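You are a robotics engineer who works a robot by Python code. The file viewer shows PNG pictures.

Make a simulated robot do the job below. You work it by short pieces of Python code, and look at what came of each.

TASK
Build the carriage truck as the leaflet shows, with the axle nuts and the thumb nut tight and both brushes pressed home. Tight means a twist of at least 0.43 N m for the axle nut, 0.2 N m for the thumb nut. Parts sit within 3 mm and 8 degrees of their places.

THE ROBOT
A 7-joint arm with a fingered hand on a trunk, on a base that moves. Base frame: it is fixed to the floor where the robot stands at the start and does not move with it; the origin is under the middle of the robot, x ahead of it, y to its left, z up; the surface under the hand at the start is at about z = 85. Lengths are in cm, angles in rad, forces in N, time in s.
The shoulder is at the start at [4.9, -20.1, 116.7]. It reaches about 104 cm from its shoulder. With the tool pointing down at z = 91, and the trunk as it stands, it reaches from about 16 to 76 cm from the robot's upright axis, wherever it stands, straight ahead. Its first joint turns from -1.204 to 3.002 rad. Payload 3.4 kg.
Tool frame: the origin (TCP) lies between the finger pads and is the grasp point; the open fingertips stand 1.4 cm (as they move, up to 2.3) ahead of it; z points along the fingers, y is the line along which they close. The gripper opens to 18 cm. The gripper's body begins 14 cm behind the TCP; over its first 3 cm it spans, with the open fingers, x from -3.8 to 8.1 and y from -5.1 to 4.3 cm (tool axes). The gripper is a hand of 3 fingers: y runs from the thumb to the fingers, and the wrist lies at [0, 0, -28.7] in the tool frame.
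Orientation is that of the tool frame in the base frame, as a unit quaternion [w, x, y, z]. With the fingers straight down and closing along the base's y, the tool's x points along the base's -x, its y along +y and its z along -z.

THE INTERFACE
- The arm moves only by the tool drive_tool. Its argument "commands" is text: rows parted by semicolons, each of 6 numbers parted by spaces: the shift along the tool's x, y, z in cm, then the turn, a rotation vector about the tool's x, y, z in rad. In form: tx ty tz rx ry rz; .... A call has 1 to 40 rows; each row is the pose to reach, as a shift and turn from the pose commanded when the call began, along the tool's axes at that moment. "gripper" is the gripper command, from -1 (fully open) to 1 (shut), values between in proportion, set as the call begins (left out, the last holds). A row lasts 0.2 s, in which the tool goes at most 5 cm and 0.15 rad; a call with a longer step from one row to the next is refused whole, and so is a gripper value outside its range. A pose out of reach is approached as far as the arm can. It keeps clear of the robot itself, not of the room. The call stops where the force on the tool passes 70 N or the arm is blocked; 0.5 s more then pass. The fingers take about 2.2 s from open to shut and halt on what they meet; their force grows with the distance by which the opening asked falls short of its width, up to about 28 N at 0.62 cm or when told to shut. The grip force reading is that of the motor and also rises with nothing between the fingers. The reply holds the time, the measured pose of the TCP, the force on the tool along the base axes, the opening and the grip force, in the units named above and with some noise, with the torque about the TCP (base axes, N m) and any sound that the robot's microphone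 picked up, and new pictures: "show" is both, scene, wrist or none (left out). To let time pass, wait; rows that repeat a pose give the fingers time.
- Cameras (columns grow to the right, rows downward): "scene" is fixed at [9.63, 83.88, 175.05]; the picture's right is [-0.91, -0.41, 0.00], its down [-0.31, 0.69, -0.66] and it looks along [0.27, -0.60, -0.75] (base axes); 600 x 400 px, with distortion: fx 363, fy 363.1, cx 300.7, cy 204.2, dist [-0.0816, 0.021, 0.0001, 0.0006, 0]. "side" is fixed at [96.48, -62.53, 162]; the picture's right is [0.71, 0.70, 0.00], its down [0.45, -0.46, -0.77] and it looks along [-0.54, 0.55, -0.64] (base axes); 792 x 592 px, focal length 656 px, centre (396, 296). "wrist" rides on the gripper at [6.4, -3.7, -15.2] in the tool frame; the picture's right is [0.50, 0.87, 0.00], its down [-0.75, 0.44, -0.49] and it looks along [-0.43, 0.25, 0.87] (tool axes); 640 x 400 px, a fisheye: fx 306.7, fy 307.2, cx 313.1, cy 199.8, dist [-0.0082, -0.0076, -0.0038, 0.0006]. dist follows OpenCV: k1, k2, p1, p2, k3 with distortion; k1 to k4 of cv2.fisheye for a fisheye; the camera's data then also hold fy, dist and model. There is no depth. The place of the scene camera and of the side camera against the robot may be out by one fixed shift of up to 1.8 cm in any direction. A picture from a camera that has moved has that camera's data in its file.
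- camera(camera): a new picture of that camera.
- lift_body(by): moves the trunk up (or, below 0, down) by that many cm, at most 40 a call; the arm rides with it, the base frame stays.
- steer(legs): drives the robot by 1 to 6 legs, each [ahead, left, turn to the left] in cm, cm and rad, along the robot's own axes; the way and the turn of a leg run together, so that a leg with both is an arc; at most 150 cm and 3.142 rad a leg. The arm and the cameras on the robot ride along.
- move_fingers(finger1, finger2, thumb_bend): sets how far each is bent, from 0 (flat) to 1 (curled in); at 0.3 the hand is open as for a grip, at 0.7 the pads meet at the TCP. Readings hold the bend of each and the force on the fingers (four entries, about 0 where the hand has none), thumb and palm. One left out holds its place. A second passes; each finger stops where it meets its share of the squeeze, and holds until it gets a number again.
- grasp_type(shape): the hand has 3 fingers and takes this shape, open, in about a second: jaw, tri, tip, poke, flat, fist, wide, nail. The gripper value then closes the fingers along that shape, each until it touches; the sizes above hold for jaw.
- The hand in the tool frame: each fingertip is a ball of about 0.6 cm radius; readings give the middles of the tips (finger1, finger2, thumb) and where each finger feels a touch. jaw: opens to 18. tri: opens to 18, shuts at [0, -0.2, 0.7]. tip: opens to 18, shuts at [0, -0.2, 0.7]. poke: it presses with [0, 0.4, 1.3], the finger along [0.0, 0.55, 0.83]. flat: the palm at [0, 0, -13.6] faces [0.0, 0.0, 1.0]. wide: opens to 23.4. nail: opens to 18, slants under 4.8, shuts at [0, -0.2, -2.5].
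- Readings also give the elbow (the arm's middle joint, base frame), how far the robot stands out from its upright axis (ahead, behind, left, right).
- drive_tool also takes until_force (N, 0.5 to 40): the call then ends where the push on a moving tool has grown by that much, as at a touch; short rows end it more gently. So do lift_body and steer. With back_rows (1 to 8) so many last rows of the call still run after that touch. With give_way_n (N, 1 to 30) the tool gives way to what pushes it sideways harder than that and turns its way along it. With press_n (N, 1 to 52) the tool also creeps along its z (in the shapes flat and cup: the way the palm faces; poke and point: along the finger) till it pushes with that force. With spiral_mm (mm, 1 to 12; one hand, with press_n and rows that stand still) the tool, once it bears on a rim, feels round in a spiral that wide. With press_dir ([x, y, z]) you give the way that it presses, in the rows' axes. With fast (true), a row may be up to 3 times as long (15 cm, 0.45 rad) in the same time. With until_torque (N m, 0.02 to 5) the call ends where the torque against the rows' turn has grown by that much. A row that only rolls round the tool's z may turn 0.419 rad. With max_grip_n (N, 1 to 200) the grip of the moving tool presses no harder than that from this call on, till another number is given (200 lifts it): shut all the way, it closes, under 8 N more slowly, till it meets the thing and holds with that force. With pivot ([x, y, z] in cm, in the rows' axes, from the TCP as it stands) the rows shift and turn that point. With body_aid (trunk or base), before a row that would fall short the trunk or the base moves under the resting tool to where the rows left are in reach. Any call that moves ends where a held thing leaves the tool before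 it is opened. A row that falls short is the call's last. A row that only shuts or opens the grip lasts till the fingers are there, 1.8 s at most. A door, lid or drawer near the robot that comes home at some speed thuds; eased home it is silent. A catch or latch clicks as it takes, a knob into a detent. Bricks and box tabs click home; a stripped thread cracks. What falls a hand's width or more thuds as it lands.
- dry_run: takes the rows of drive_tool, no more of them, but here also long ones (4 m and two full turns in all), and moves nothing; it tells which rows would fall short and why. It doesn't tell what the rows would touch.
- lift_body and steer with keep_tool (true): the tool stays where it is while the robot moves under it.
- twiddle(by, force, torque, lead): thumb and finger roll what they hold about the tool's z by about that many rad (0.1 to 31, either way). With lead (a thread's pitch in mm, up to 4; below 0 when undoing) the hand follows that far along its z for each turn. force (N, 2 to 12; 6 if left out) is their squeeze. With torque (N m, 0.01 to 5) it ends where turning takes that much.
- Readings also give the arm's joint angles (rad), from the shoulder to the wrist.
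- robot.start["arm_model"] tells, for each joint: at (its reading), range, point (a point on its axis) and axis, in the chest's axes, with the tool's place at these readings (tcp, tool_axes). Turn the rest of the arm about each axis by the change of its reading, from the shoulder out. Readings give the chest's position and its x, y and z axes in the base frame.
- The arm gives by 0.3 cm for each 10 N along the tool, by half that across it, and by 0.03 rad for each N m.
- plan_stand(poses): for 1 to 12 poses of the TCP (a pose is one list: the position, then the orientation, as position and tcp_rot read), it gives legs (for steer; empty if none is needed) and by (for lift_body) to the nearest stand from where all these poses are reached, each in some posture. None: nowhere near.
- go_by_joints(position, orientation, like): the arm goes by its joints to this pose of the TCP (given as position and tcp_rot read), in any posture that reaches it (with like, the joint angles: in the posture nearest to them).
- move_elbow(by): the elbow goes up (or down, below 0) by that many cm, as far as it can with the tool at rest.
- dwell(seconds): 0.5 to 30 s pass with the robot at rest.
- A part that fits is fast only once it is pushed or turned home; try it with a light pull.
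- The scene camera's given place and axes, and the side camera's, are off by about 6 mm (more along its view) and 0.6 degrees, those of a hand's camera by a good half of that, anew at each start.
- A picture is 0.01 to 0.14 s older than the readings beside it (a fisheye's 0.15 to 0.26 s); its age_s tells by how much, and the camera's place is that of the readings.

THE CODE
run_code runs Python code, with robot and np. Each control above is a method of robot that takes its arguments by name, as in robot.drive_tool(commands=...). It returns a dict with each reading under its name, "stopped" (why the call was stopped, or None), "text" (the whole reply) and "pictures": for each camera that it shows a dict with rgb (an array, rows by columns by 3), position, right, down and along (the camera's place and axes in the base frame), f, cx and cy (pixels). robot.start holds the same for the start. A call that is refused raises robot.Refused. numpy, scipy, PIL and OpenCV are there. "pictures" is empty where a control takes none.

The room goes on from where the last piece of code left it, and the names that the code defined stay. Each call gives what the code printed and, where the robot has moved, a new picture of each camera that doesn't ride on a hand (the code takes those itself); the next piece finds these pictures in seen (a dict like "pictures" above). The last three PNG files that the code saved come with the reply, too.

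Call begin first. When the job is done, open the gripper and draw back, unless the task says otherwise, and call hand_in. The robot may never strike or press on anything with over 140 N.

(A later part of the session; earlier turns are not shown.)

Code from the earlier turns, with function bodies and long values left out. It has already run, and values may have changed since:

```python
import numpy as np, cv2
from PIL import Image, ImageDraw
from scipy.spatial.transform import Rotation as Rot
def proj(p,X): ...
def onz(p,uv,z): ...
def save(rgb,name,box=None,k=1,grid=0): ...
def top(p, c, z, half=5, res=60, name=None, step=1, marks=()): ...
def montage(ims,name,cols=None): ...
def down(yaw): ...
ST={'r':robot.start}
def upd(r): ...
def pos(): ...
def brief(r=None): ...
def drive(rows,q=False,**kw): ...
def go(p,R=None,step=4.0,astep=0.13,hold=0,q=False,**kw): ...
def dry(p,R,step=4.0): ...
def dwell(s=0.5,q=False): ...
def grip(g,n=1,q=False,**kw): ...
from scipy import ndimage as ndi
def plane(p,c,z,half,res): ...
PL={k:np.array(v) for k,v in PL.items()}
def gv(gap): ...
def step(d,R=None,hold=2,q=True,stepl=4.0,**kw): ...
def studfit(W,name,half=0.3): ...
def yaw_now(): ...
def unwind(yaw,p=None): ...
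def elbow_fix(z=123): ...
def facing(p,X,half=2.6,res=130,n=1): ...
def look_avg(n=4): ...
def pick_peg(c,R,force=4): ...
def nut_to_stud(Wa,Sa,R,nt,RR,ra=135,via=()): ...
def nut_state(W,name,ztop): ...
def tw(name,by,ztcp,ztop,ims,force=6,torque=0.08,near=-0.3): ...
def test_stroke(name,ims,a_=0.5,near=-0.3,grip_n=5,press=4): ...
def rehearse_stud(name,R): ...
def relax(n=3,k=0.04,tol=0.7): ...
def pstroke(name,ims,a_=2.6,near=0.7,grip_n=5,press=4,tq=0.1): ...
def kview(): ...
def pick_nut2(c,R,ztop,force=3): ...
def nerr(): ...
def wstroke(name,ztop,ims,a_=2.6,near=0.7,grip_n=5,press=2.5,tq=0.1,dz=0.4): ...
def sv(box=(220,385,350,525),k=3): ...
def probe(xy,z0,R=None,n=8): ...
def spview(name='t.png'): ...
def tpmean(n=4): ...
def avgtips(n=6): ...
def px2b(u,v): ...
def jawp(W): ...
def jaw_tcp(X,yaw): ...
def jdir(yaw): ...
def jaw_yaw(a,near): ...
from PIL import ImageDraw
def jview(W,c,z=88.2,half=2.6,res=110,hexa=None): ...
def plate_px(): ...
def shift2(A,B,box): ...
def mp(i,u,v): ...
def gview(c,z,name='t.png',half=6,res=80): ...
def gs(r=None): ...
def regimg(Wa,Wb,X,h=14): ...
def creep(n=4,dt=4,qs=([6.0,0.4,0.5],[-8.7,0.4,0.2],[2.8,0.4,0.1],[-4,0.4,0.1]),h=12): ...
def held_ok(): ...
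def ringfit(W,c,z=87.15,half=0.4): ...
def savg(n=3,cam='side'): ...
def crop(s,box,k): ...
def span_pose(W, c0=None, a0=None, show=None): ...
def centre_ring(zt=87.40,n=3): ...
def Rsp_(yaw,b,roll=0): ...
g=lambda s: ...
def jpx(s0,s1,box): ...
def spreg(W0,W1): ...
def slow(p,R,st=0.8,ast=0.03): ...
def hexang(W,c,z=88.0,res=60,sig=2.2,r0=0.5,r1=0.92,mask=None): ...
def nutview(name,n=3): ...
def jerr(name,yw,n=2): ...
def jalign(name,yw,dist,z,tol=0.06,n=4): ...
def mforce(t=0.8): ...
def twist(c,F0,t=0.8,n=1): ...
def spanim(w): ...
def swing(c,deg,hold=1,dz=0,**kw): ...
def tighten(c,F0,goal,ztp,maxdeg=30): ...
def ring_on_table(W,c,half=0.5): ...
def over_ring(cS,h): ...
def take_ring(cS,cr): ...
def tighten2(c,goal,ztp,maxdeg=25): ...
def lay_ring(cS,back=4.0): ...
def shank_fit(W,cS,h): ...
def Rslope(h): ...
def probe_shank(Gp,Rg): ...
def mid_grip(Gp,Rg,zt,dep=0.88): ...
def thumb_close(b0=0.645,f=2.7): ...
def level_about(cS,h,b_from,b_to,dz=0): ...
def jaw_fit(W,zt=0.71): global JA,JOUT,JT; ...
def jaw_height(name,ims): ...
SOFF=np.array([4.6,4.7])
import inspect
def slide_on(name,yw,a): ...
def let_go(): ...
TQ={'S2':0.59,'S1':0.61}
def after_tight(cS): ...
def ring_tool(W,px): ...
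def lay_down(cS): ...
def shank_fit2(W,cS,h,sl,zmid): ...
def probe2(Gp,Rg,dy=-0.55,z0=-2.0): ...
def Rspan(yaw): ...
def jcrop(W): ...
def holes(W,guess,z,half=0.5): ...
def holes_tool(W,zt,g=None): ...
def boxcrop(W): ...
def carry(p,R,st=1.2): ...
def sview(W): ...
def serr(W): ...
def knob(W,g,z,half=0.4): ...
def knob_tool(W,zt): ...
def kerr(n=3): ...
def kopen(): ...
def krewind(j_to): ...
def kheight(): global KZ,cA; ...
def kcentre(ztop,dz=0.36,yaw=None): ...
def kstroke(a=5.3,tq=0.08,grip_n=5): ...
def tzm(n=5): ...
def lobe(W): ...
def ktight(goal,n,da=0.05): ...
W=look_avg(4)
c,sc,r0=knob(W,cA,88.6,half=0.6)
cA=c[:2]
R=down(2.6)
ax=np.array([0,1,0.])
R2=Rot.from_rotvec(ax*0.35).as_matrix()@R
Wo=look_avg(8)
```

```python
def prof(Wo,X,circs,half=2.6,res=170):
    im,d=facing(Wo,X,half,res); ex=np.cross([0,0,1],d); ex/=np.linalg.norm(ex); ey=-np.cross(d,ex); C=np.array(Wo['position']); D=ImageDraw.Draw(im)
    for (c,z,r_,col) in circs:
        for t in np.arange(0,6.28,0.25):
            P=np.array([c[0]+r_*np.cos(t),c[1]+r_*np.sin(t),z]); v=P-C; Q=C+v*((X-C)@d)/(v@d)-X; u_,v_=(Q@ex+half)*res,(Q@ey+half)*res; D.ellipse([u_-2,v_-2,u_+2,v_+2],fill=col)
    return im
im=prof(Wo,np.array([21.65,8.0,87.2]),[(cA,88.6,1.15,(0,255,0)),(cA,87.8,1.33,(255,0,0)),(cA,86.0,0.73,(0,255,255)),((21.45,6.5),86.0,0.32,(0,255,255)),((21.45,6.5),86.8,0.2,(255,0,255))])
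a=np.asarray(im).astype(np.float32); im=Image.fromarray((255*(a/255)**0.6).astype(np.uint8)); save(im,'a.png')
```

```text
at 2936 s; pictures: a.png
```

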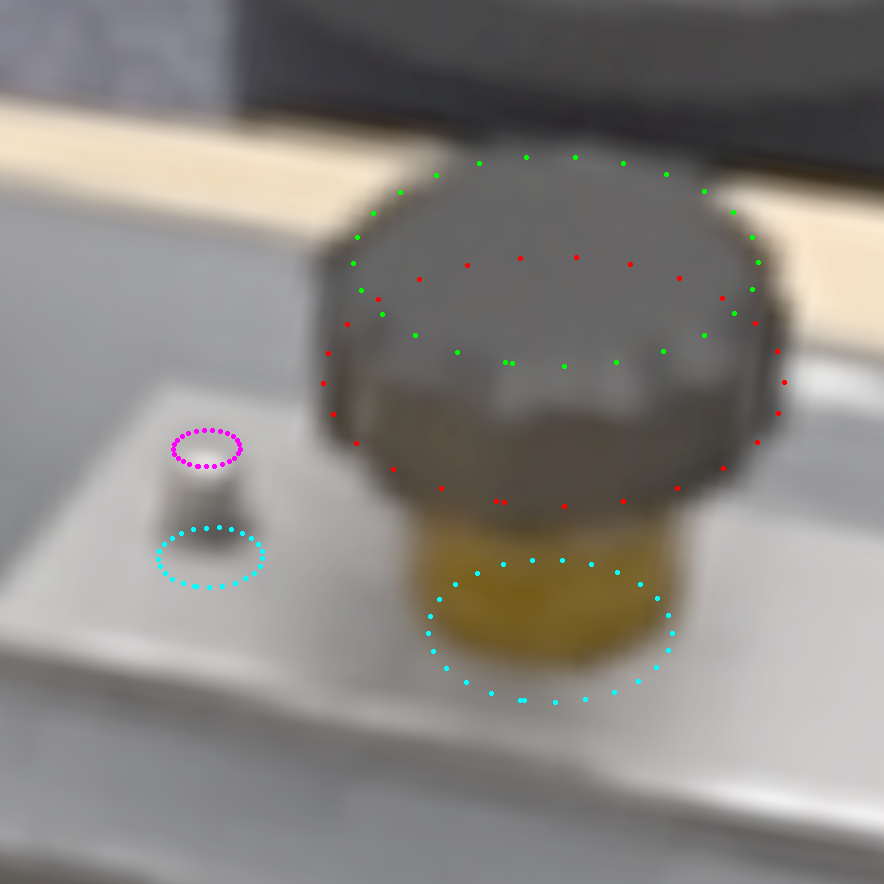

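```python
go([31,11,94],down(2.6),q=True,step=1.5); unwind(1.2,np.array([26,9,94.])); go([cA[0],cA[1],91],down(1.2),q=True,step=1.5); elbow_fix(122)
grip(gv(3.3),q=True,max_grip_n=20); KZ=88.6
step([0,0,-1.5],stepl=0.4); e=kcentre(KZ,dz=0.0); print(e,tpmean(2),'lobe',lobe(look_avg(3)))
def kgrip(gap=1.85,N=20):
    r=drive([np.zeros(6)]*10,gripper=gv(gap),max_grip_n=N,q=True); gs()
    r=drive([np.zeros(6)]*6,q=True); gs(); print('F',mforce(),'gap',ST['r']['finger_gap'])
def kturn(goal,n,da=0.05):
    Tm=0
    for k in range(n):
        r=drive([np.array([0,0,0,0,0,da*f]) for f in (0.25,0.5,0.75,1,1)],q=True); T=tzm(3); W=look_avg(2); rr=ST['r']; tz_=[t[2] for t in rr['fingertips']]; F=np.array(rr['mean force'])
        print(k,'yaw',round(np.degrees(yaw_now()),1),'Tz',round(T,3),'F',F,'lobe',lobe(W),'ff',[rr['finger forces'][i] for i in (0,1,4)],'tipz',tz_,[None if t is None else t[2] for t in (rr.get('touch') or [])],r['stopped'],r.get('heard'))
        if T>=goal or r['stopped'] or T<Tm-0.06 or min(tz_)<0.5 or np.hypot(*F[:2])>6: break
        Tm=max(Tm,T)
    return T
kgrip(); T=kturn(0.285,14)
grip(gv(3.3),q=True); print('lobe',lobe(look_avg(3)),knob(look_avg(2),cA,KZ))
```

```text
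t 2940.5 p [25.81, 8.85, 94.01] z [ 0.002 -0.003 -1.   ] yaw 1.208 F [-0.3, -0.4, -0.7] T [0.05, -0.01, 0.01] gap 6.18 gf 0.1 ff [0.1, 0.0, 0.1, 0.0, 0.1, 0.1] stop None
[1.607, 0.34, -1.45, 2.11, 1.599, -1.689, -1.004] [22.89, -27.39, 119.29]
[-0.012 -0.006  0.003] [21.732  8.626 88.597] lobe (np.float64(0.3), np.float64(8.6))
  tips [[1.56, 0.79, 0.59], [-1.47, 0.79, 0.57], [0.06, -1.52, 0.58]] ff [17.6, 17.0, 20.6] touch [[1.18, 0.69, 0.6], [-1.14, 0.69, 0.54], [0.01, -1.25, 0.67]] [0.66, 0.66, 0.65]
  tips [[1.56, 0.79, 0.59], [-1.47, 0.79, 0.57], [0.06, -1.52, 0.58]] ff [17.7, 17.1, 20.7] touch [[1.2, 0.69, 0.59], [-1.21, 0.77, 0.58], [-0.01, -1.29, 0.54]] [0.66, 0.66, 0.65]
F (array([ 1.98, -1.56, -0.24]), array([ 0.01,  0.  , -0.14])) gap 2.51
0 yaw 65.7 Tz -0.057 F [ 2.3  -1.05 -0.1 ] lobe (np.float64(0.8), np.float64(12.9)) ff [17.7, 16.9, 20.4] tipz [0.48, 0.54, 0.58] [0.61, 0.53, 0.63] None None
lobe (np.float64(0.6), np.float64(6.6)) (array([21.72,  8.6 , 88.6 ]), 0.17754843376350427, 1.14)
at 2958 s; pictures: scene, side
```

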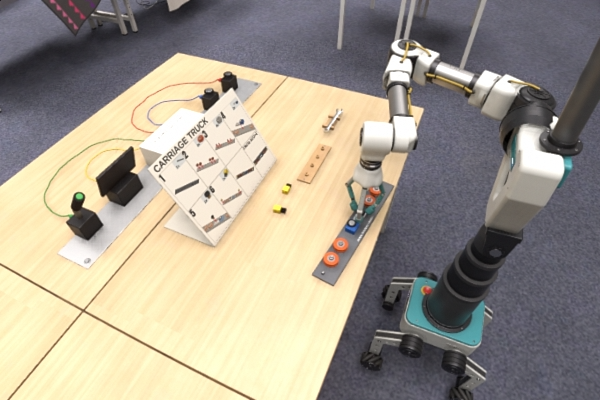

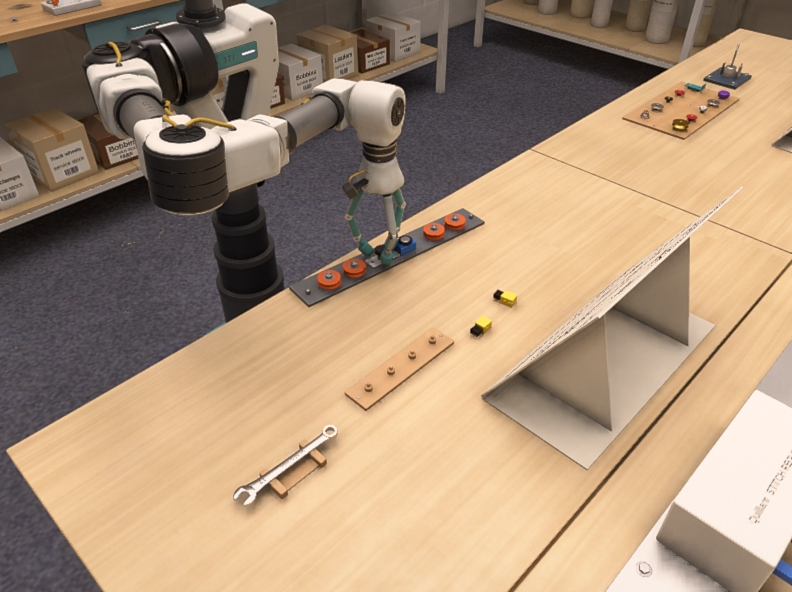

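```python
exec(inspect.getsource(kturn).replace("min(tz_)<0.5","min(tz_)<0.35"))
go(pos(),down(np.radians(57)),q=True,hold=2); e=kcentre(KZ,dz=-0.08); print(e,tpmean(2),np.degrees(yaw_now()))
kgrip(); T=kturn(0.285,16)
grip(gv(3.3),q=True); print('lobe',lobe(look_avg(3)),knob(look_avg(2),cA,KZ))
```

```text
[-0.001 -0.052  0.024] [21.681  8.672 88.496] 57.07462706009541
  tips [[1.54, 0.88, 0.6], [-1.42, 0.92, 0.59], [-0.02, -1.6, 0.55]] ff [14.5, 13.8, 14.7] touch [[1.17, 0.65, 0.51], [-1.11, 0.73, 0.61], [-0.02, -1.28, 0.58]] [0.65, 0.66, 0.64]
  tips [[1.54, 0.88, 0.6], [-1.4, 0.83, 0.57], [-0.02, -1.6, 0.55]] ff [14.5, 14.3, 14.7] touch [[1.19, 0.72, 0.65], [-1.06, 0.7, 0.55], [0.0, -1.31, 0.61]] [0.65, 0.66, 0.64]
F (array([ 0.02, -0.19,  0.18]), array([ 0.  , -0.03,  0.04])) gap 2.58
0 yaw 54.5 Tz 0.11 F [0.61 1.13 0.38] lobe (np.float64(0.5), np.float64(10.8)) ff [17.6, 17.8, 18.0] tipz [0.6, 0.64, 0.55] [0.61, 0.52, 0.54] None None
1 yaw 51.3 Tz 0.207 F [ 0.23  2.01 -0.08] lobe (np.float64(-0.1), np.float64(9.6)) ff [19.2, 19.6, 18.3] tipz [0.6, 0.65, 0.55] [0.6, 0.62, 0.64] None None
2 yaw 48.8 Tz 0.203 F [-1.4  -0.12 -3.19] lobe (np.float64(-4.4), np.float64(9.6)) ff [19.4, 18.8, 17.7] tipz [0.6, 0.58, 0.55] [0.59, 0.55, 0.59] None None
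3 yaw 46.2 Tz 0.223 F [ 1.17 -0.81 -0.59] lobe (np.float64(-6.6), np.float64(8.2)) ff [17.6, 17.6, 17.9] tipz [0.6, 0.58, 0.65] [0.72, 0.6, 0.61] None None
4 yaw 43.4 Tz 0.203 F [-2.17 -0.55 -0.06] lobe (np.float64(-8.4), np.float64(11.4)) ff [19.6, 17.6, 16.9] tipz [0.58, 0.61, 0.54] [0.65, 0.59, 0.65] None None
5 yaw 40.4 Tz 0.24 F [ 0.5   1.55 -0.43] lobe (np.float64(-12.2), np.float64(8.1)) ff [17.9, 18.9, 17.4] tipz [0.61, 0.61, 0.54] [0.59, 0.59, 0.59] None None
6 yaw 37.6 Tz 0.23 F [-1.58  1.51 -2.54] lobe (np.float64(-14.6), np.float64(9.9)) ff [18.8, 18.8, 16.4] tipz [0.62, 0.61, 0.68] [0.63, 0.61, 0.54] None None
7 yaw 34.8 Tz 0.273 F [-2.86  2.58 -2.7 ] lobe (np.float64(13.1), np.float64(10.9)) ff [19.6, 19.0, 16.0] tipz [0.62, 0.61, 0.68] [0.63, 0.57, 0.61] None None
8 yaw 31.9 Tz 0.27 F [-2.18  0.59 -0.11] lobe (np.float64(10.4), np.float64(7.8)) ff [19.9, 18.3, 17.2] tipz [0.62, 0.61, 0.68] [0.65, 0.6, 0.61] None None
9 yaw 29.1 Tz 0.26 F [-0.11  0.91 -0.11] lobe (np.float64(8.0), np.float64(9.2)) ff [19.0, 18.8, 18.1] tipz [0.62, 0.61, 0.66] [0.61, 0.63, 0.56] None None
10 yaw 26.1 Tz 0.277 F [-1.92  0.68 -2.59] lobe (np.float64(5.8), np.float64(9.7)) ff [19.9, 18.5, 17.5] tipz [0.62, 0.61, 0.61] [0.54, 0.61, 0.62] None None
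11 yaw 23.5 Tz 0.3 F [-2.66 -0.36 -2.2 ] lobe (np.float64(2.6), np.float64(10.1)) ff [20.2, 18.2, 18.4] tipz [0.62, 0.61, 0.62] [0.61, 0.62, 0.52] None None
lobe (np.float64(4.0), np.float64(7.8)) (array([21.88,  8.74, 88.6 ]), 0.17704813672994257, 1.14)
at 2998 s; pictures: scene, side
```

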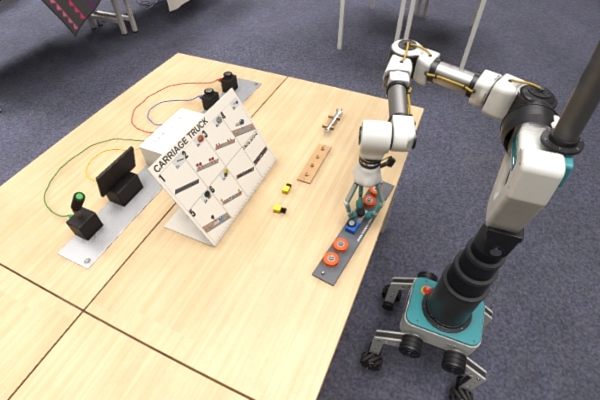

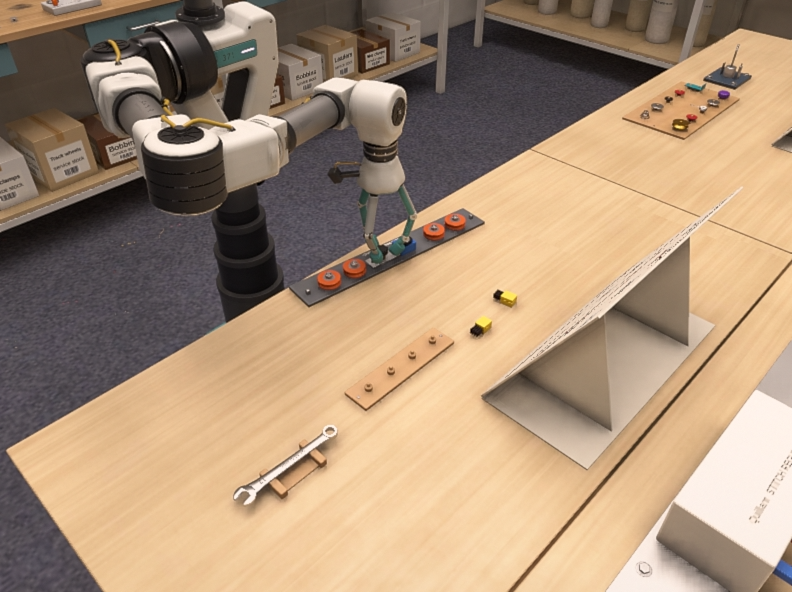

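```python
TQ['T']=0.29
step([0,0,3],stepl=0.5); grip(0.3,q=True,max_grip_n=8); go([36,-5,97],down(0.4),q=True,step=2.5,hold=2)
S0=robot.start['pictures']['side']; print(S0.keys())
def plate_disp():
    s=savg(6); A=dict(s); A['rgb']=np.asarray(S0['rgb']).astype(np.float32); out=[]; ims=[]
    for c in ((20.2,-9.8),(25.0,34.0)):
        c=np.array(c); P=np.r_[c,85.8]; px=proj(s,P)[0]+SOFF; c2=np.array(onz(s,px,85.8)).reshape(3)
        a=plane(A,c2,85.8,5.5,20).astype(np.float32); b=plane(s,c2,85.8,5.5,20).astype(np.float32)
        f=lambda I:ndi.gaussian_filter(np.clip((I[...,0]-I[...,2]),0,60),2)
        fa,fb=f(a),f(b); best=(1e9,)
        sl=(slice(35,185),slice(95,185)) if c[1]<0 else (slice(35,185),slice(35,115))
        for dx in np.arange(-30,31,1.0):
            for dy in np.arange(-12,13,1.0):
                e=np.abs(np.roll(fb,(int(dx),int(dy)),(0,1))[sl]-fa[sl]).mean()
                if e<best[0]: best=(e,dx/20,dy/20)
        out.append(best); ims+=[Image.fromarray(a.astype(np.uint8)).resize((440,440)),Image.fromarray(b.astype(np.uint8)).resize((440,440))]
    montage(ims,'m.png',2); return out
print(plate_disp())
```

```text
dict_keys(['position', 'right', 'down', 'along', 'f', 'cx', 'cy', 'age_s', 'rgb'])
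[(np.float32(0.48330498), np.float64(-1.1), np.float64(0.05)), (np.float32(0.243696), np.float64(-0.05), np.float64(-0.1))]
at 3003 s; pictures: scene, side, m.png
```

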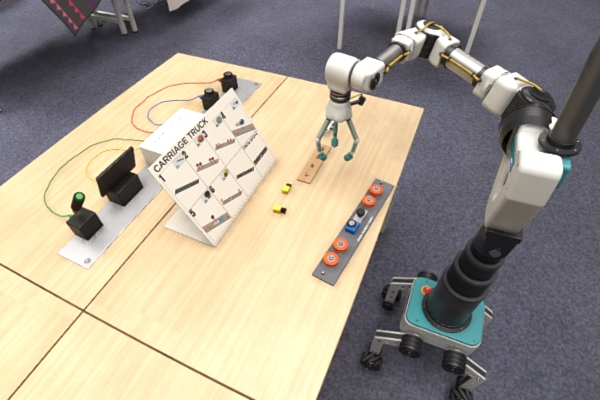

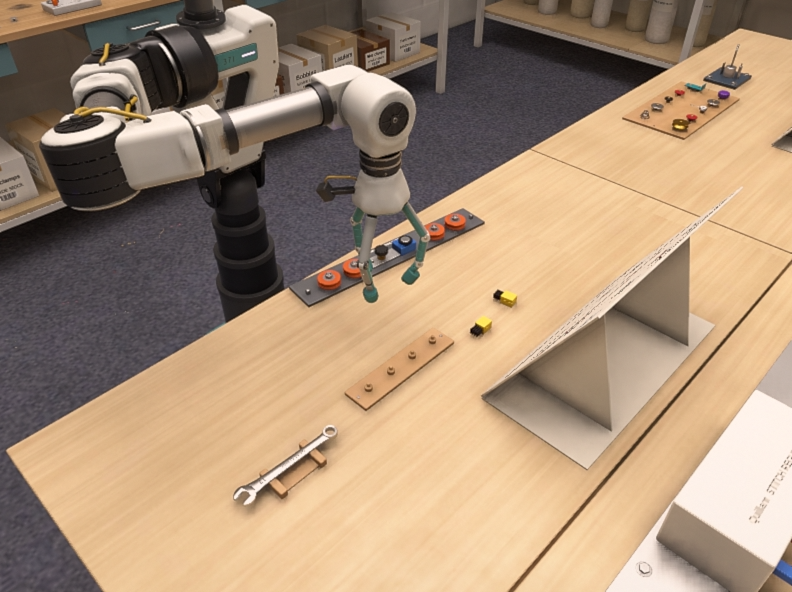

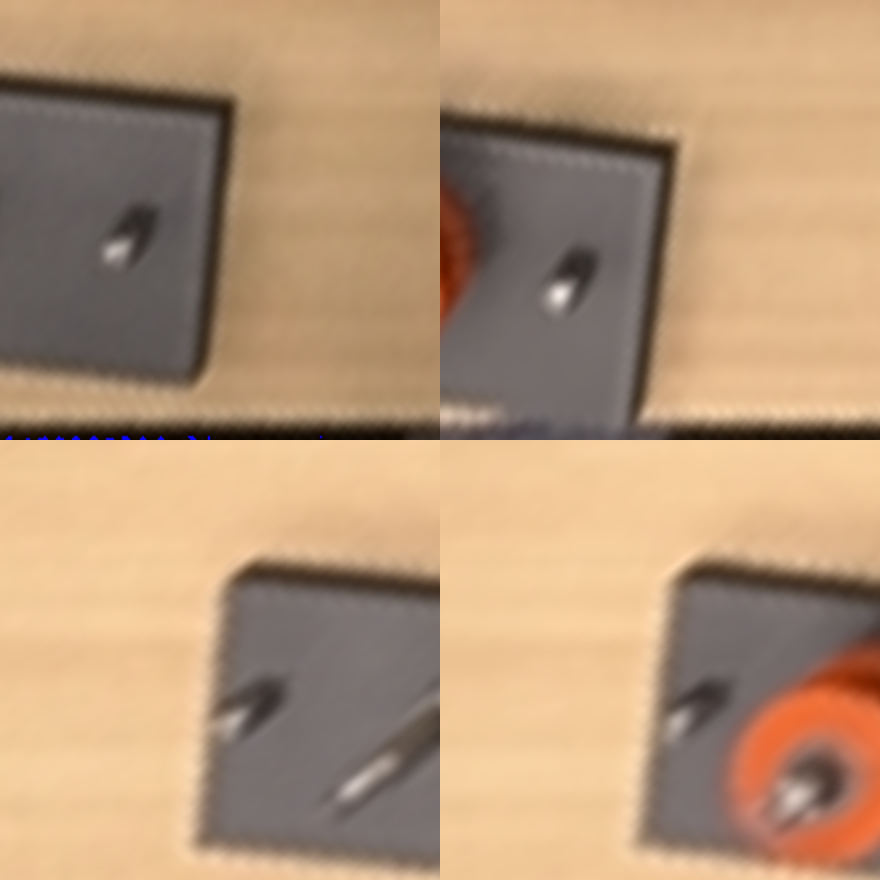

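```python
PL['S1']=np.array([20.15,-3.5,88.7])
go([20.5,-3.5,93],down(np.radians(30)),q=True,step=2.5,hold=2)
upd(robot.move_fingers(finger1=0.3,finger2=0.58,thumb_bend=0.3)); gs()
go([20.5,-3.5,90.3],down(np.radians(30)),q=True,step=1,hold=2)
W=look_avg(3); c,sc=studfit(W,'S1',half=0.45); print(c,sc); PL['S1']=c.copy(); c_start=c.copy()
tip=W['TP']+W['TR']@np.array(ST['r']['fingertips'][1]); print(tip)
step(np.r_[c[:2]+[-3.15,0]-tip[:2],0],stepl=0.3)
r=step([0,0,87.55-tpmean(1)[2]],stepl=0.2,until_force=2.5); brief(); gs()
W=look_avg(2); Image.fromarray(W['rgb'].astype(np.uint8)).save('w.png'); save(crop(savg(),(270,235,400,320),7),'s.png')
```

```text
tips [[5.84, 3.28, 0.83], [-3.11, 1.8, 0.66], [-0.09, -6.71, 0.83]] ff [0.0, 0.1, 0.0] touch None [0.43, 0.57, 0.42]
[20.087 -3.575 88.7  ] 0.21448947572162622
[22.324 -0.413 89.547]
t 3014.9 p [18.35, -4.88, 88.96] z [-0.01  -0.003 -1.   ] yaw 0.526 F [0.7, -0.5, 2.3] T [0.1, -0.04, -0.01] gap 15.17 gf 1.3 ff [0.1, 2.4, 0.0, 0.0, 0.1, 0.1] stop stopped in row 9: the force on the tool changed by as much as was asked; the commanded pose now lies on the row's line, as far along as the tool got
  tips [[8.42, 4.74, 0.63], [-3.11, 1.8, 0.66], [-0.03, -9.73, 0.63]] ff [0.1, 2.4, 0.1] touch [None, [-3.35, 1.47, 1.5], None] [0.3, 0.57, 0.29]
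at 3015 s; pictures: scene, side, w.png, s.png
```

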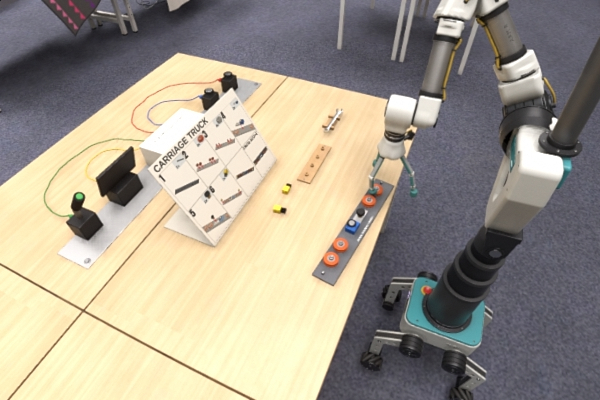

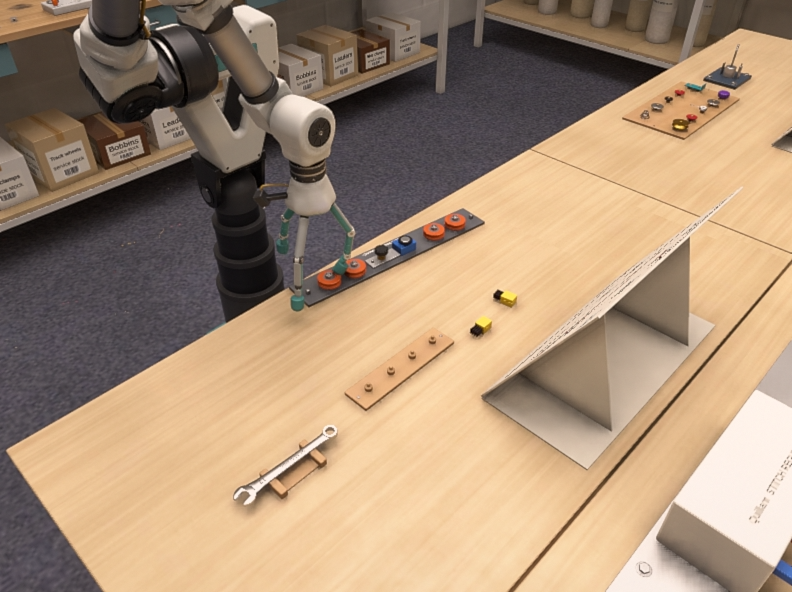

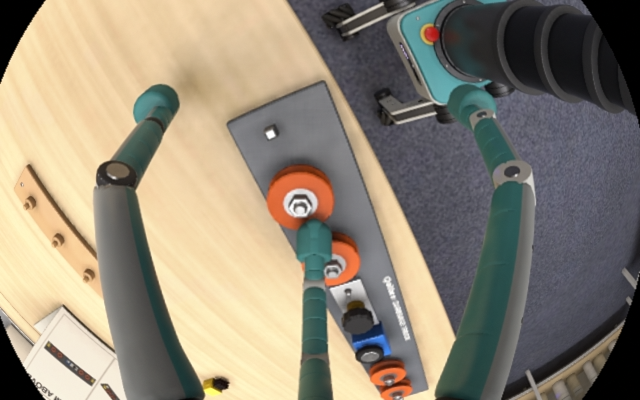

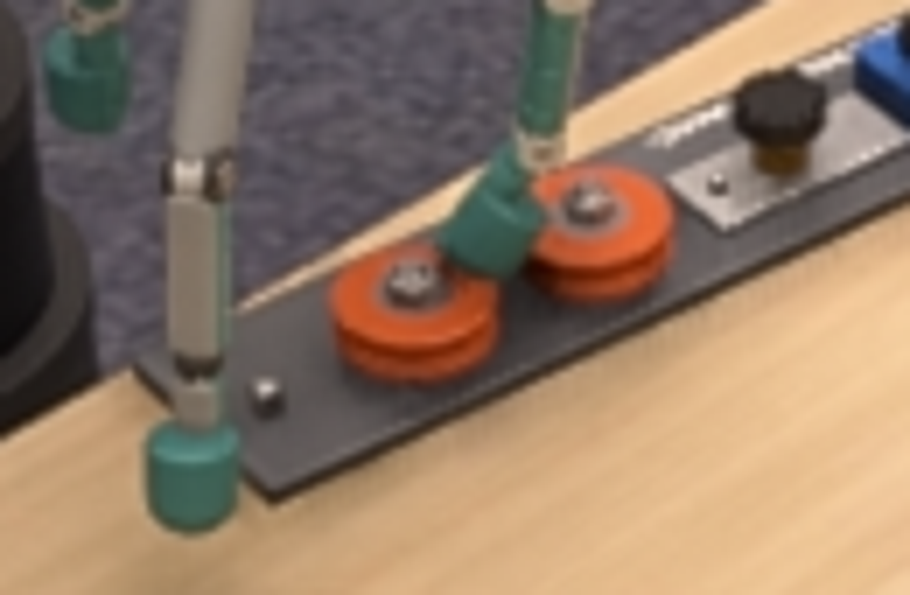

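```python
print(ST['r']['joint angles'],ST['r']['elbow'],ST['r']["joints allow a turn about the tool's z of"])
step([0,0,1.8],stepl=0.4); go([20.5,-3.5,90.8],down(np.radians(30)),q=True,step=1,hold=2)
for i in range(2): upd(robot.move_fingers(finger1=0.58,finger2=0.3,thumb_bend=0.3))
gs(); print(ST['r']['joint angles'],ST['r']['elbow'])
W=look_avg(3); c,sc=studfit(W,'S1',half=0.45); tip=W['TP']+W['TR']@np.array(ST['r']['fingertips'][0]); print(c,sc,tip)
print(dry([20.3,-3.55,87.5],down(np.radians(30))))
```

```text
[2.606, 0.169, -2.55, 2.515, 1.927, -0.483, -0.482] [9.84, -22.35, 149.1] [3.491, -2.443]
  tips [[3.94, 2.18, 1.11], [-7.67, 4.56, 0.9], [-0.03, -9.73, 0.63]] ff [0.0, 0.0, 0.0] touch None [0.52, 0.33, 0.29]
[2.602, 0.188, -2.489, 2.442, 2.04, -0.559, -0.564] [9.61, -22.84, 148.97]
[20.012 -3.55  88.7  ] 0.21476470587289442 [15.895 -3.474 89.625]
every row is in reach
fingertips at the last pose, as now bent (base frame): [[15.9, -3.6, 86.5], [24.8, 4.2, 86.7], [25.3, -12.0, 87.0]]
None
at 3021 s; pictures: scene, side
```

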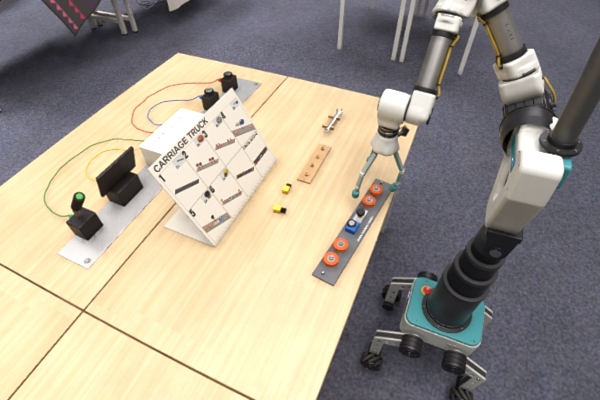

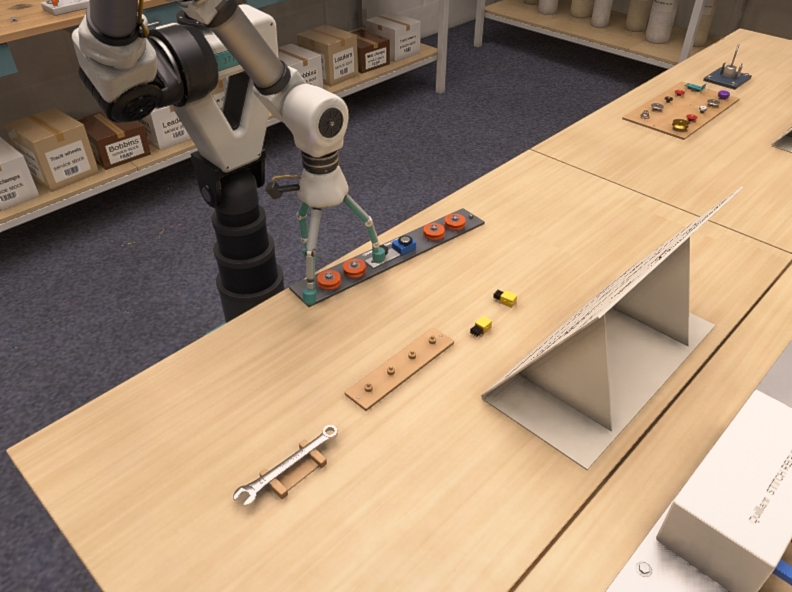

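```python
dwell(1.5,q=True); gs()
W=look_avg(3); c,sc=studfit(W,'S1',half=0.45); c_start=c.copy(); tip=W['TP']+W['TR']@np.array(ST['r']['fingertips'][0]); print(c,sc,tip)
step(np.r_[c[:2]+[-3.15,0]-tip[:2],0],stepl=0.3)
r=step([0,0,87.55-tpmean(1)[2]],stepl=0.2,until_force=2.5); brief(); gs()
if not r['stopped']:
    for k in range(9):
        r=step([0.25,0,0],stepl=0.08,until_force=12); F,T=mforce(0.5); W=look_avg(2); c,sc=studfit(W,'S1',half=0.35); PL['S1']=c.copy()
        print(c.round(2),round(sc,2),'moved',(c-c_start)[:2].round(2),F.round(1),ST['r'].get('touch'),r['stopped'])
        if c[0]-c_start[0]>0.85 or r['stopped']: break
    step([-0.6,0,0],stepl=0.15)
step([0,0,3.5],stepl=0.5); W=look_avg(3); print(studfit(W,'S1',half=0.35))
```

```text
tips [[3.1, 1.82, 0.67], [-8.28, 4.81, 0.75], [-0.03, -9.73, 0.63]] ff [0.1, 0.0, 0.0] touch None [0.57, 0.3, 0.29]
[20.   -3.55 88.7 ] 0.21390875385566568 [16.794 -3.373 90.062]
t 3027.5 p [20.59, -3.59, 87.65] z [ 0.  0. -1.] yaw 0.518 F [0.6, -0.6, 0.5] T [-0.01, 0.01, 0.04] gap 10.36 gf 0.0 ff [0.1, 0.0, 0.0, 0.0, 0.1, 0.0] stop None
  tips [[3.1, 1.82, 0.67], [-8.28, 4.81, 0.75], [-0.03, -9.73, 0.63]] ff [0.1, 0.0, 0.1] touch None [0.57, 0.3, 0.29]
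[20.05 -3.55 88.7 ] 0.22 moved [0.05 0.  ] [-0.3 -0.1  0.2] None None
[20.06 -3.64 88.7 ] 0.22 moved [ 0.06 -0.09] [-0.5 -0.  -0.2] [[2.72, 1.51, 0.67], None, None] None
[20.05 -3.62 88.7 ] 0.22 moved [ 0.05 -0.07] [-3.5 -0.8  0.8] [[2.69, 1.8, 0.76], None, None] None
[20.11 -3.65 88.7 ] 0.21 moved [ 0.11 -0.1 ] [-2.9 -0.6  0.2] [[3.23, 0.94, 0.74], None, None] None
[20.12 -3.65 88.7 ] 0.23 moved [ 0.12 -0.1 ] [-1.6 -1.7 -0.2] [[3.3, -0.01, 0.59], None, None] None
[20.06 -3.62 88.7 ] 0.23 moved [ 0.06 -0.07] [-1.7 -2.5 -0.5] [[3.26, 0.04, 0.58], None, None] None
[20.1  -3.61 88.7 ] 0.22 moved [ 0.1  -0.06] [-1.3 -2.8 -0.6] [[3.36, 0.06, 0.66], None, None] None
[20.11 -3.67 88.7 ] 0.23 moved [ 0.11 -0.12] [-1.6 -4.  -0.3] [[3.67, -0.02, 0.56], None, None] None
[20.11 -3.7  88.7 ] 0.23 moved [ 0.11 -0.15] [-1.9 -3.5 -0.6] [[3.73, 0.08, 0.42], None, None] None
(array([20.112, -3.575, 88.7  ]), 0.23107477980591554)
at 3050 s; pictures: scene, side
```

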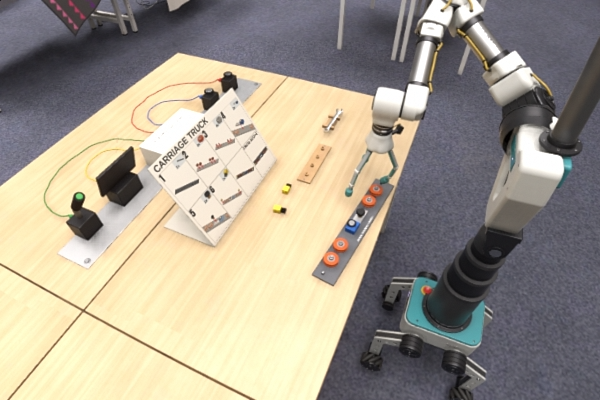

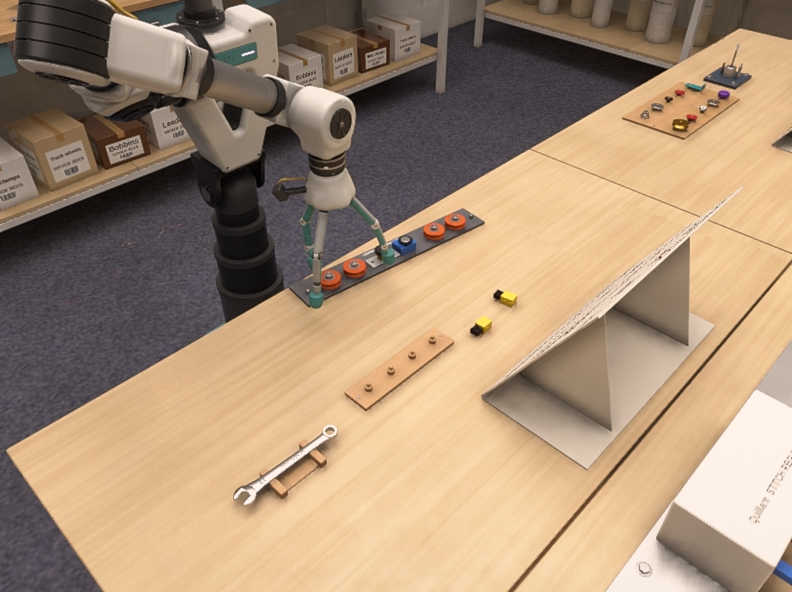

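```python
grip(0.3,q=True,max_grip_n=10); go([30,-3,95],down(-0.1),q=True,step=2,hold=2)
r=upd(robot.steer(legs=[[-3,0,0]])); print(r['robot x, y, heading'],r['stopped'],r['position'])
elbow_fix(122); print(ST['r']['joint angles'],ST['r']['elbow'])
for p in ([20.1,-3.6,87.5],[20.5,-8.2,87.5],[48.1,7.5,86.6],[47,16.4,86.6],[25.1,32.6,87.5]): dry(p,down(-0.1))
go([20.1,-3.6,90.5],down(-0.1),q=True,step=1.5,hold=2); brief(); print(ST['r']['joint angles'],ST['r']['elbow'])
W=look_avg(3); print(studfit(W,'S1',half=0.5)); Image.fromarray(W['rgb'].astype(np.uint8)).save('w.png')
```

```text
[-21.65, 2.37, 0.005] None [26.98, -2.96, 95.09]
[1.74, 0.637, -1.541, 2.162, 1.681, -1.599, 0.063] [15.84, -37.71, 122.77]
every row is in reach
fingertips at the last pose, as now bent (base frame): [[17.0, -1.5, 86.8], [23.6, -2.2, 86.8], [19.7, -7.5, 86.9]]
every row is in reach
fingertips at the last pose, as now bent (base frame): [[17.4, -6.1, 86.8], [24.0, -6.8, 86.9], [20.1, -12.1, 86.9]]
every row is in reach
fingertips at the last pose, as now bent (base frame): [[45.0, 9.6, 85.9], [51.5, 9.0, 85.9], [47.7, 3.6, 86.0]]
every row is in reach
fingertips at the last pose, as now bent (base frame): [[43.9, 18.5, 85.9], [50.4, 17.9, 85.9], [46.6, 12.5, 85.9]]
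every row is in reach
fingertips at the last pose, as now bent (base frame): [[21.9, 34.7, 86.7], [28.5, 34.0, 86.7], [24.7, 28.7, 86.7]]
t 3058.4 p [19.82, -3.79, 90.59] z [ 0.002 -0.002 -1.   ] yaw -0.1 F [0.2, -0.8, -0.6] T [0.01, -0.01, 0.02] gap 6.37 gf 0.1 ff [0.0, 0.0, 0.0, 0.0, 0.0, 0.0] stop None
[1.669, 0.7, -1.59, 2.396, 1.578, -1.56, 0.23] [14.48, -39.85, 119.99]
(array([20.05 , -3.637, 88.7  ]), 0.21124979053318052)
at 3058 s; pictures: scene, side, w.png
```

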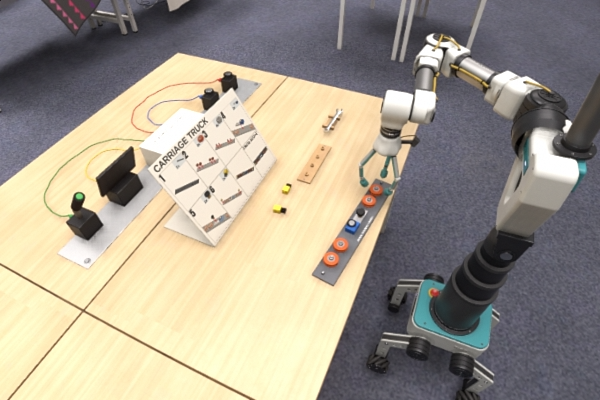

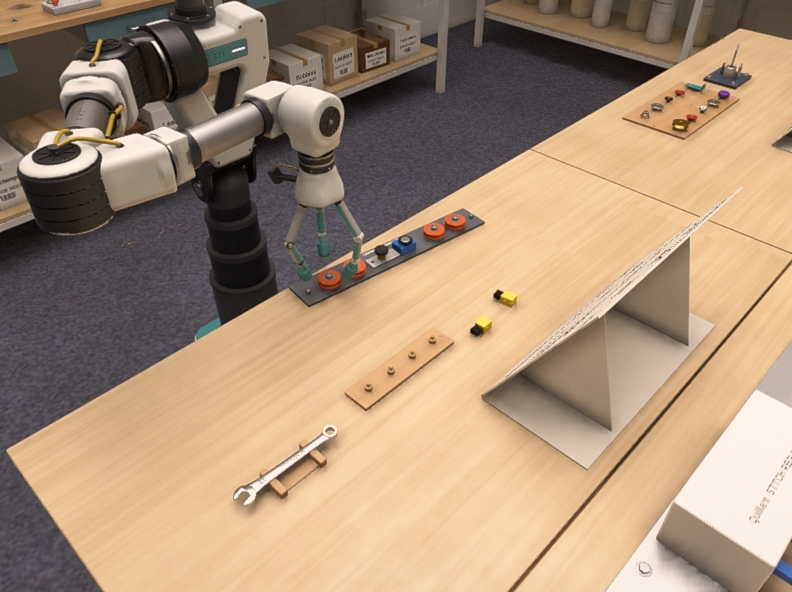

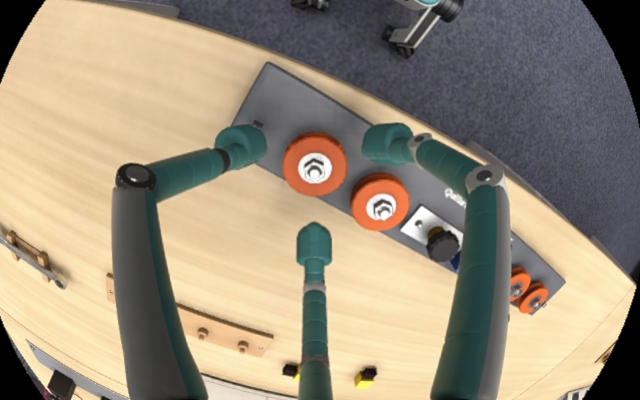

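```python
grip(gv(5.1),q=True,max_grip_n=10); R=down(0.25)
for z in (89.0,87.6,87.6):
    W=look_avg(2); c,sc=studfit(W,'S1',half=0.4); PL['S1']=c.copy(); e=np.r_[c[:2],z]-W['TP']; print(c.round(2),e.round(2))
    r=step(e,R,stepl=0.25,until_force=2.5)
    if r['stopped']: print(r['stopped']); break
c_start=c.copy()
r=drive([np.zeros(6)]*8,gripper=gv(3.3),max_grip_n=10,q=False); gs()
for k in range(10):
    r=step([0.22,0,0],stepl=0.08,until_force=12); F,T=mforce(0.5); W=look_avg(2); c,sc=studfit(W,'S1',half=0.35); PL['S1']=c.copy()
    print(c.round(2),round(sc,2),'moved',(c-c_start)[:2].round(2),F.round(1),[ST['r']['finger forces'][i] for i in (0,1,4)],r['stopped'])
    if c[0]-c_start[0]>0.8 or r['stopped'] or abs(F[1])>4: break
step([-0.25,0,0],stepl=0.08); print(mforce()); grip(gv(5.3),q=True); step([0,0,3.2],stepl=0.4,until_force=3)
W=look_avg(3); print(studfit(W,'S1',half=0.35)); go([34,-8,97],down(0.0),q=True,step=2.5,hold=2); print(plate_disp())
```

```text
[20.   -3.67 88.7 ] [ 0.15  0.11 -1.51]
[20.07 -3.65 88.7 ] [-0.13 -0.03 -1.42]
[20.07 -3.6  88.7 ] [0.02 0.01 0.03]
t 3066.1 p [20.0, -3.66, 87.58] z [ 0.  0. -1.] yaw 0.251 F [0.7, -0.1, 0.9] T [0.01, 0.0, -0.01] gap 4.04 gf 9.4 ff [8.1, 9.2, 0.0, 0.0, 9.4, 0.1] stop None
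  tips [[2.12, 1.36, 0.74], [-2.32, 1.34, 0.69], [-0.01, -2.42, 0.75]] ff [8.1, 9.2, 9.4] touch [[1.88, 0.9, 0.73], [-1.91, 1.26, 0.75], [0.09, -2.1, 0.69]] [0.62, 0.61, 0.61]
[20.04 -3.61 88.7 ] 0.22 moved [-0.04 -0.01] [-2.6 -1.   0.1] [8.8, 8.7, 9.6] None
[20.11 -3.55 88.7 ] 0.21 moved [0.04 0.05] [-5.9 -0.6 -0.1] [10.1, 8.4, 9.2] None
[20.22 -3.61 88.7 ] 0.21 moved [ 0.15 -0.01] [-6.5 -0.2 -0.3] [10.1, 8.8, 9.1] None
[20.56 -3.61 88.7 ] 0.21 moved [ 0.49 -0.01] [-6.  -1.2  0.2] [9.3, 8.7, 9.9] None
[20.81 -3.6  88.7 ] 0.21 moved [0.74 0.  ] [-5.4 -0.7 -2.5] [9.7, 8.4, 9.6] None
[21.01 -3.64 88.7 ] 0.22 moved [ 0.94 -0.04] [-5.6 -0.6 -0.2] [9.8, 8.7, 9.8] None
(array([-3.35, -0.53, -0.17]), array([ 0.  ,  0.01, -0.03]))
(array([20.962, -3.612, 88.7  ]), 0.21417826668036036)
[(np.float32(0.33553755), np.float64(-0.05), np.float64(0.0)), (np.float32(0.08479469), np.float64(-0.1), np.float64(-0.05))]
at 3084 s; pictures: scene, side, m.png
```

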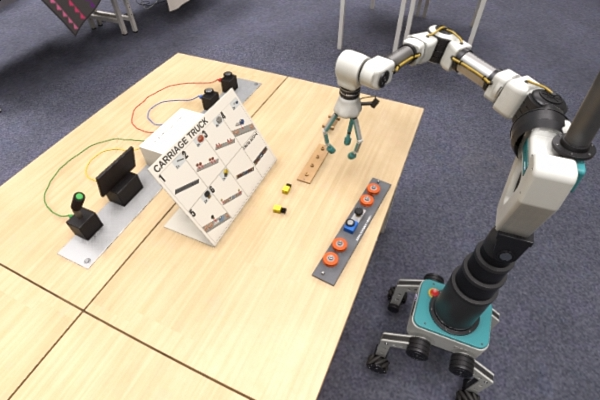

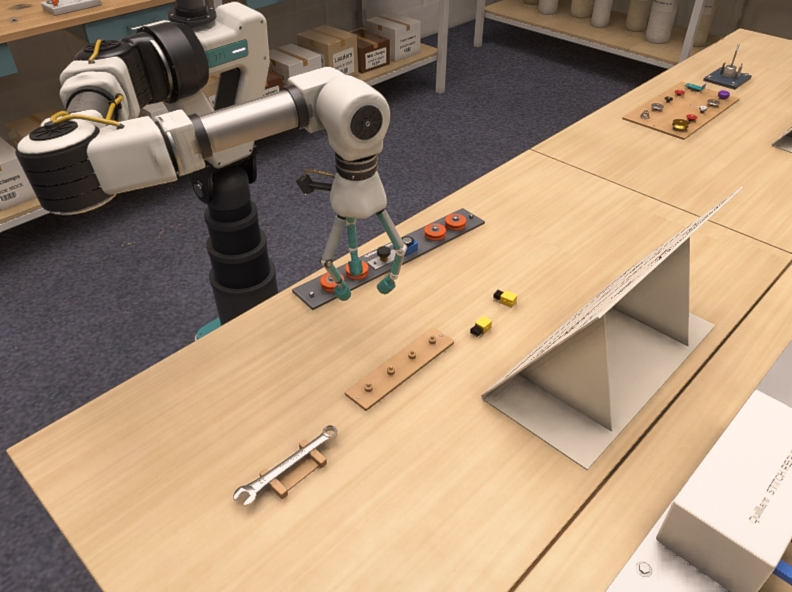

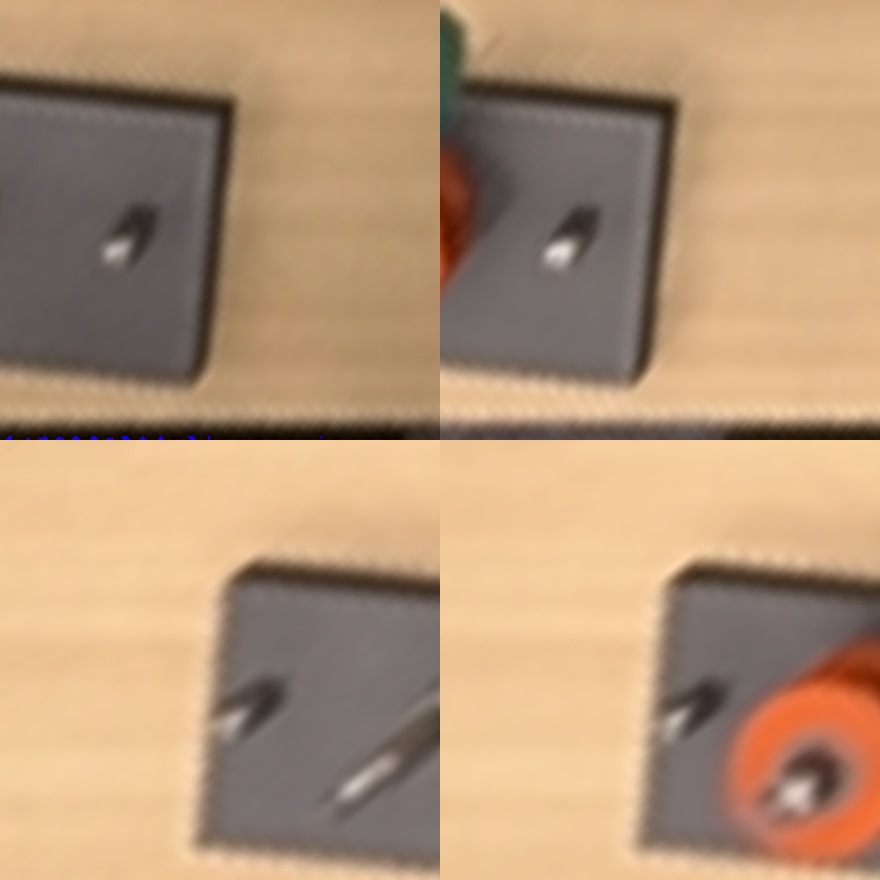

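```python
grip(-0.6,q=True)
R=Rot.from_rotvec([0,-0.25,0]).as_matrix()@down(np.radians(-30))
go([45,5,103],down(np.radians(-30)),q=True,step=3); LV=[]
for p in ([52,24,106],[52,10,103]):
    go(p,R,q=True,step=2,hold=3); brief(); LV.append(look_avg(5))
montage([Image.fromarray(np.rot90(v['rgb'].astype(np.uint8),2)).resize((1280,800),Image.BICUBIC) for v in LV],'l.png',1)
```

```text
t 3090.7 p [51.59, 22.54, 106.07] z [ 0.228  0.005 -0.974] yaw -0.537 F [0.1, -0.1, -0.3] T [0.0, -0.01, 0.02] gap 14.51 gf 0.1 ff [0.0, 0.0, 0.1, 0.0, 0.0, 0.0] stop None
t 3092.7 p [52.07, 9.95, 103.02] z [ 0.254  0.006 -0.967] yaw -0.541 F [-1.5, -0.6, -0.2] T [-0.01, -0.02, 0.0] gap 14.51 gf 0.2 ff [0.0, 0.0, 0.0, 0.1, 0.1, 0.0] stop None
at 3093 s; pictures: scene, side, l.png
```

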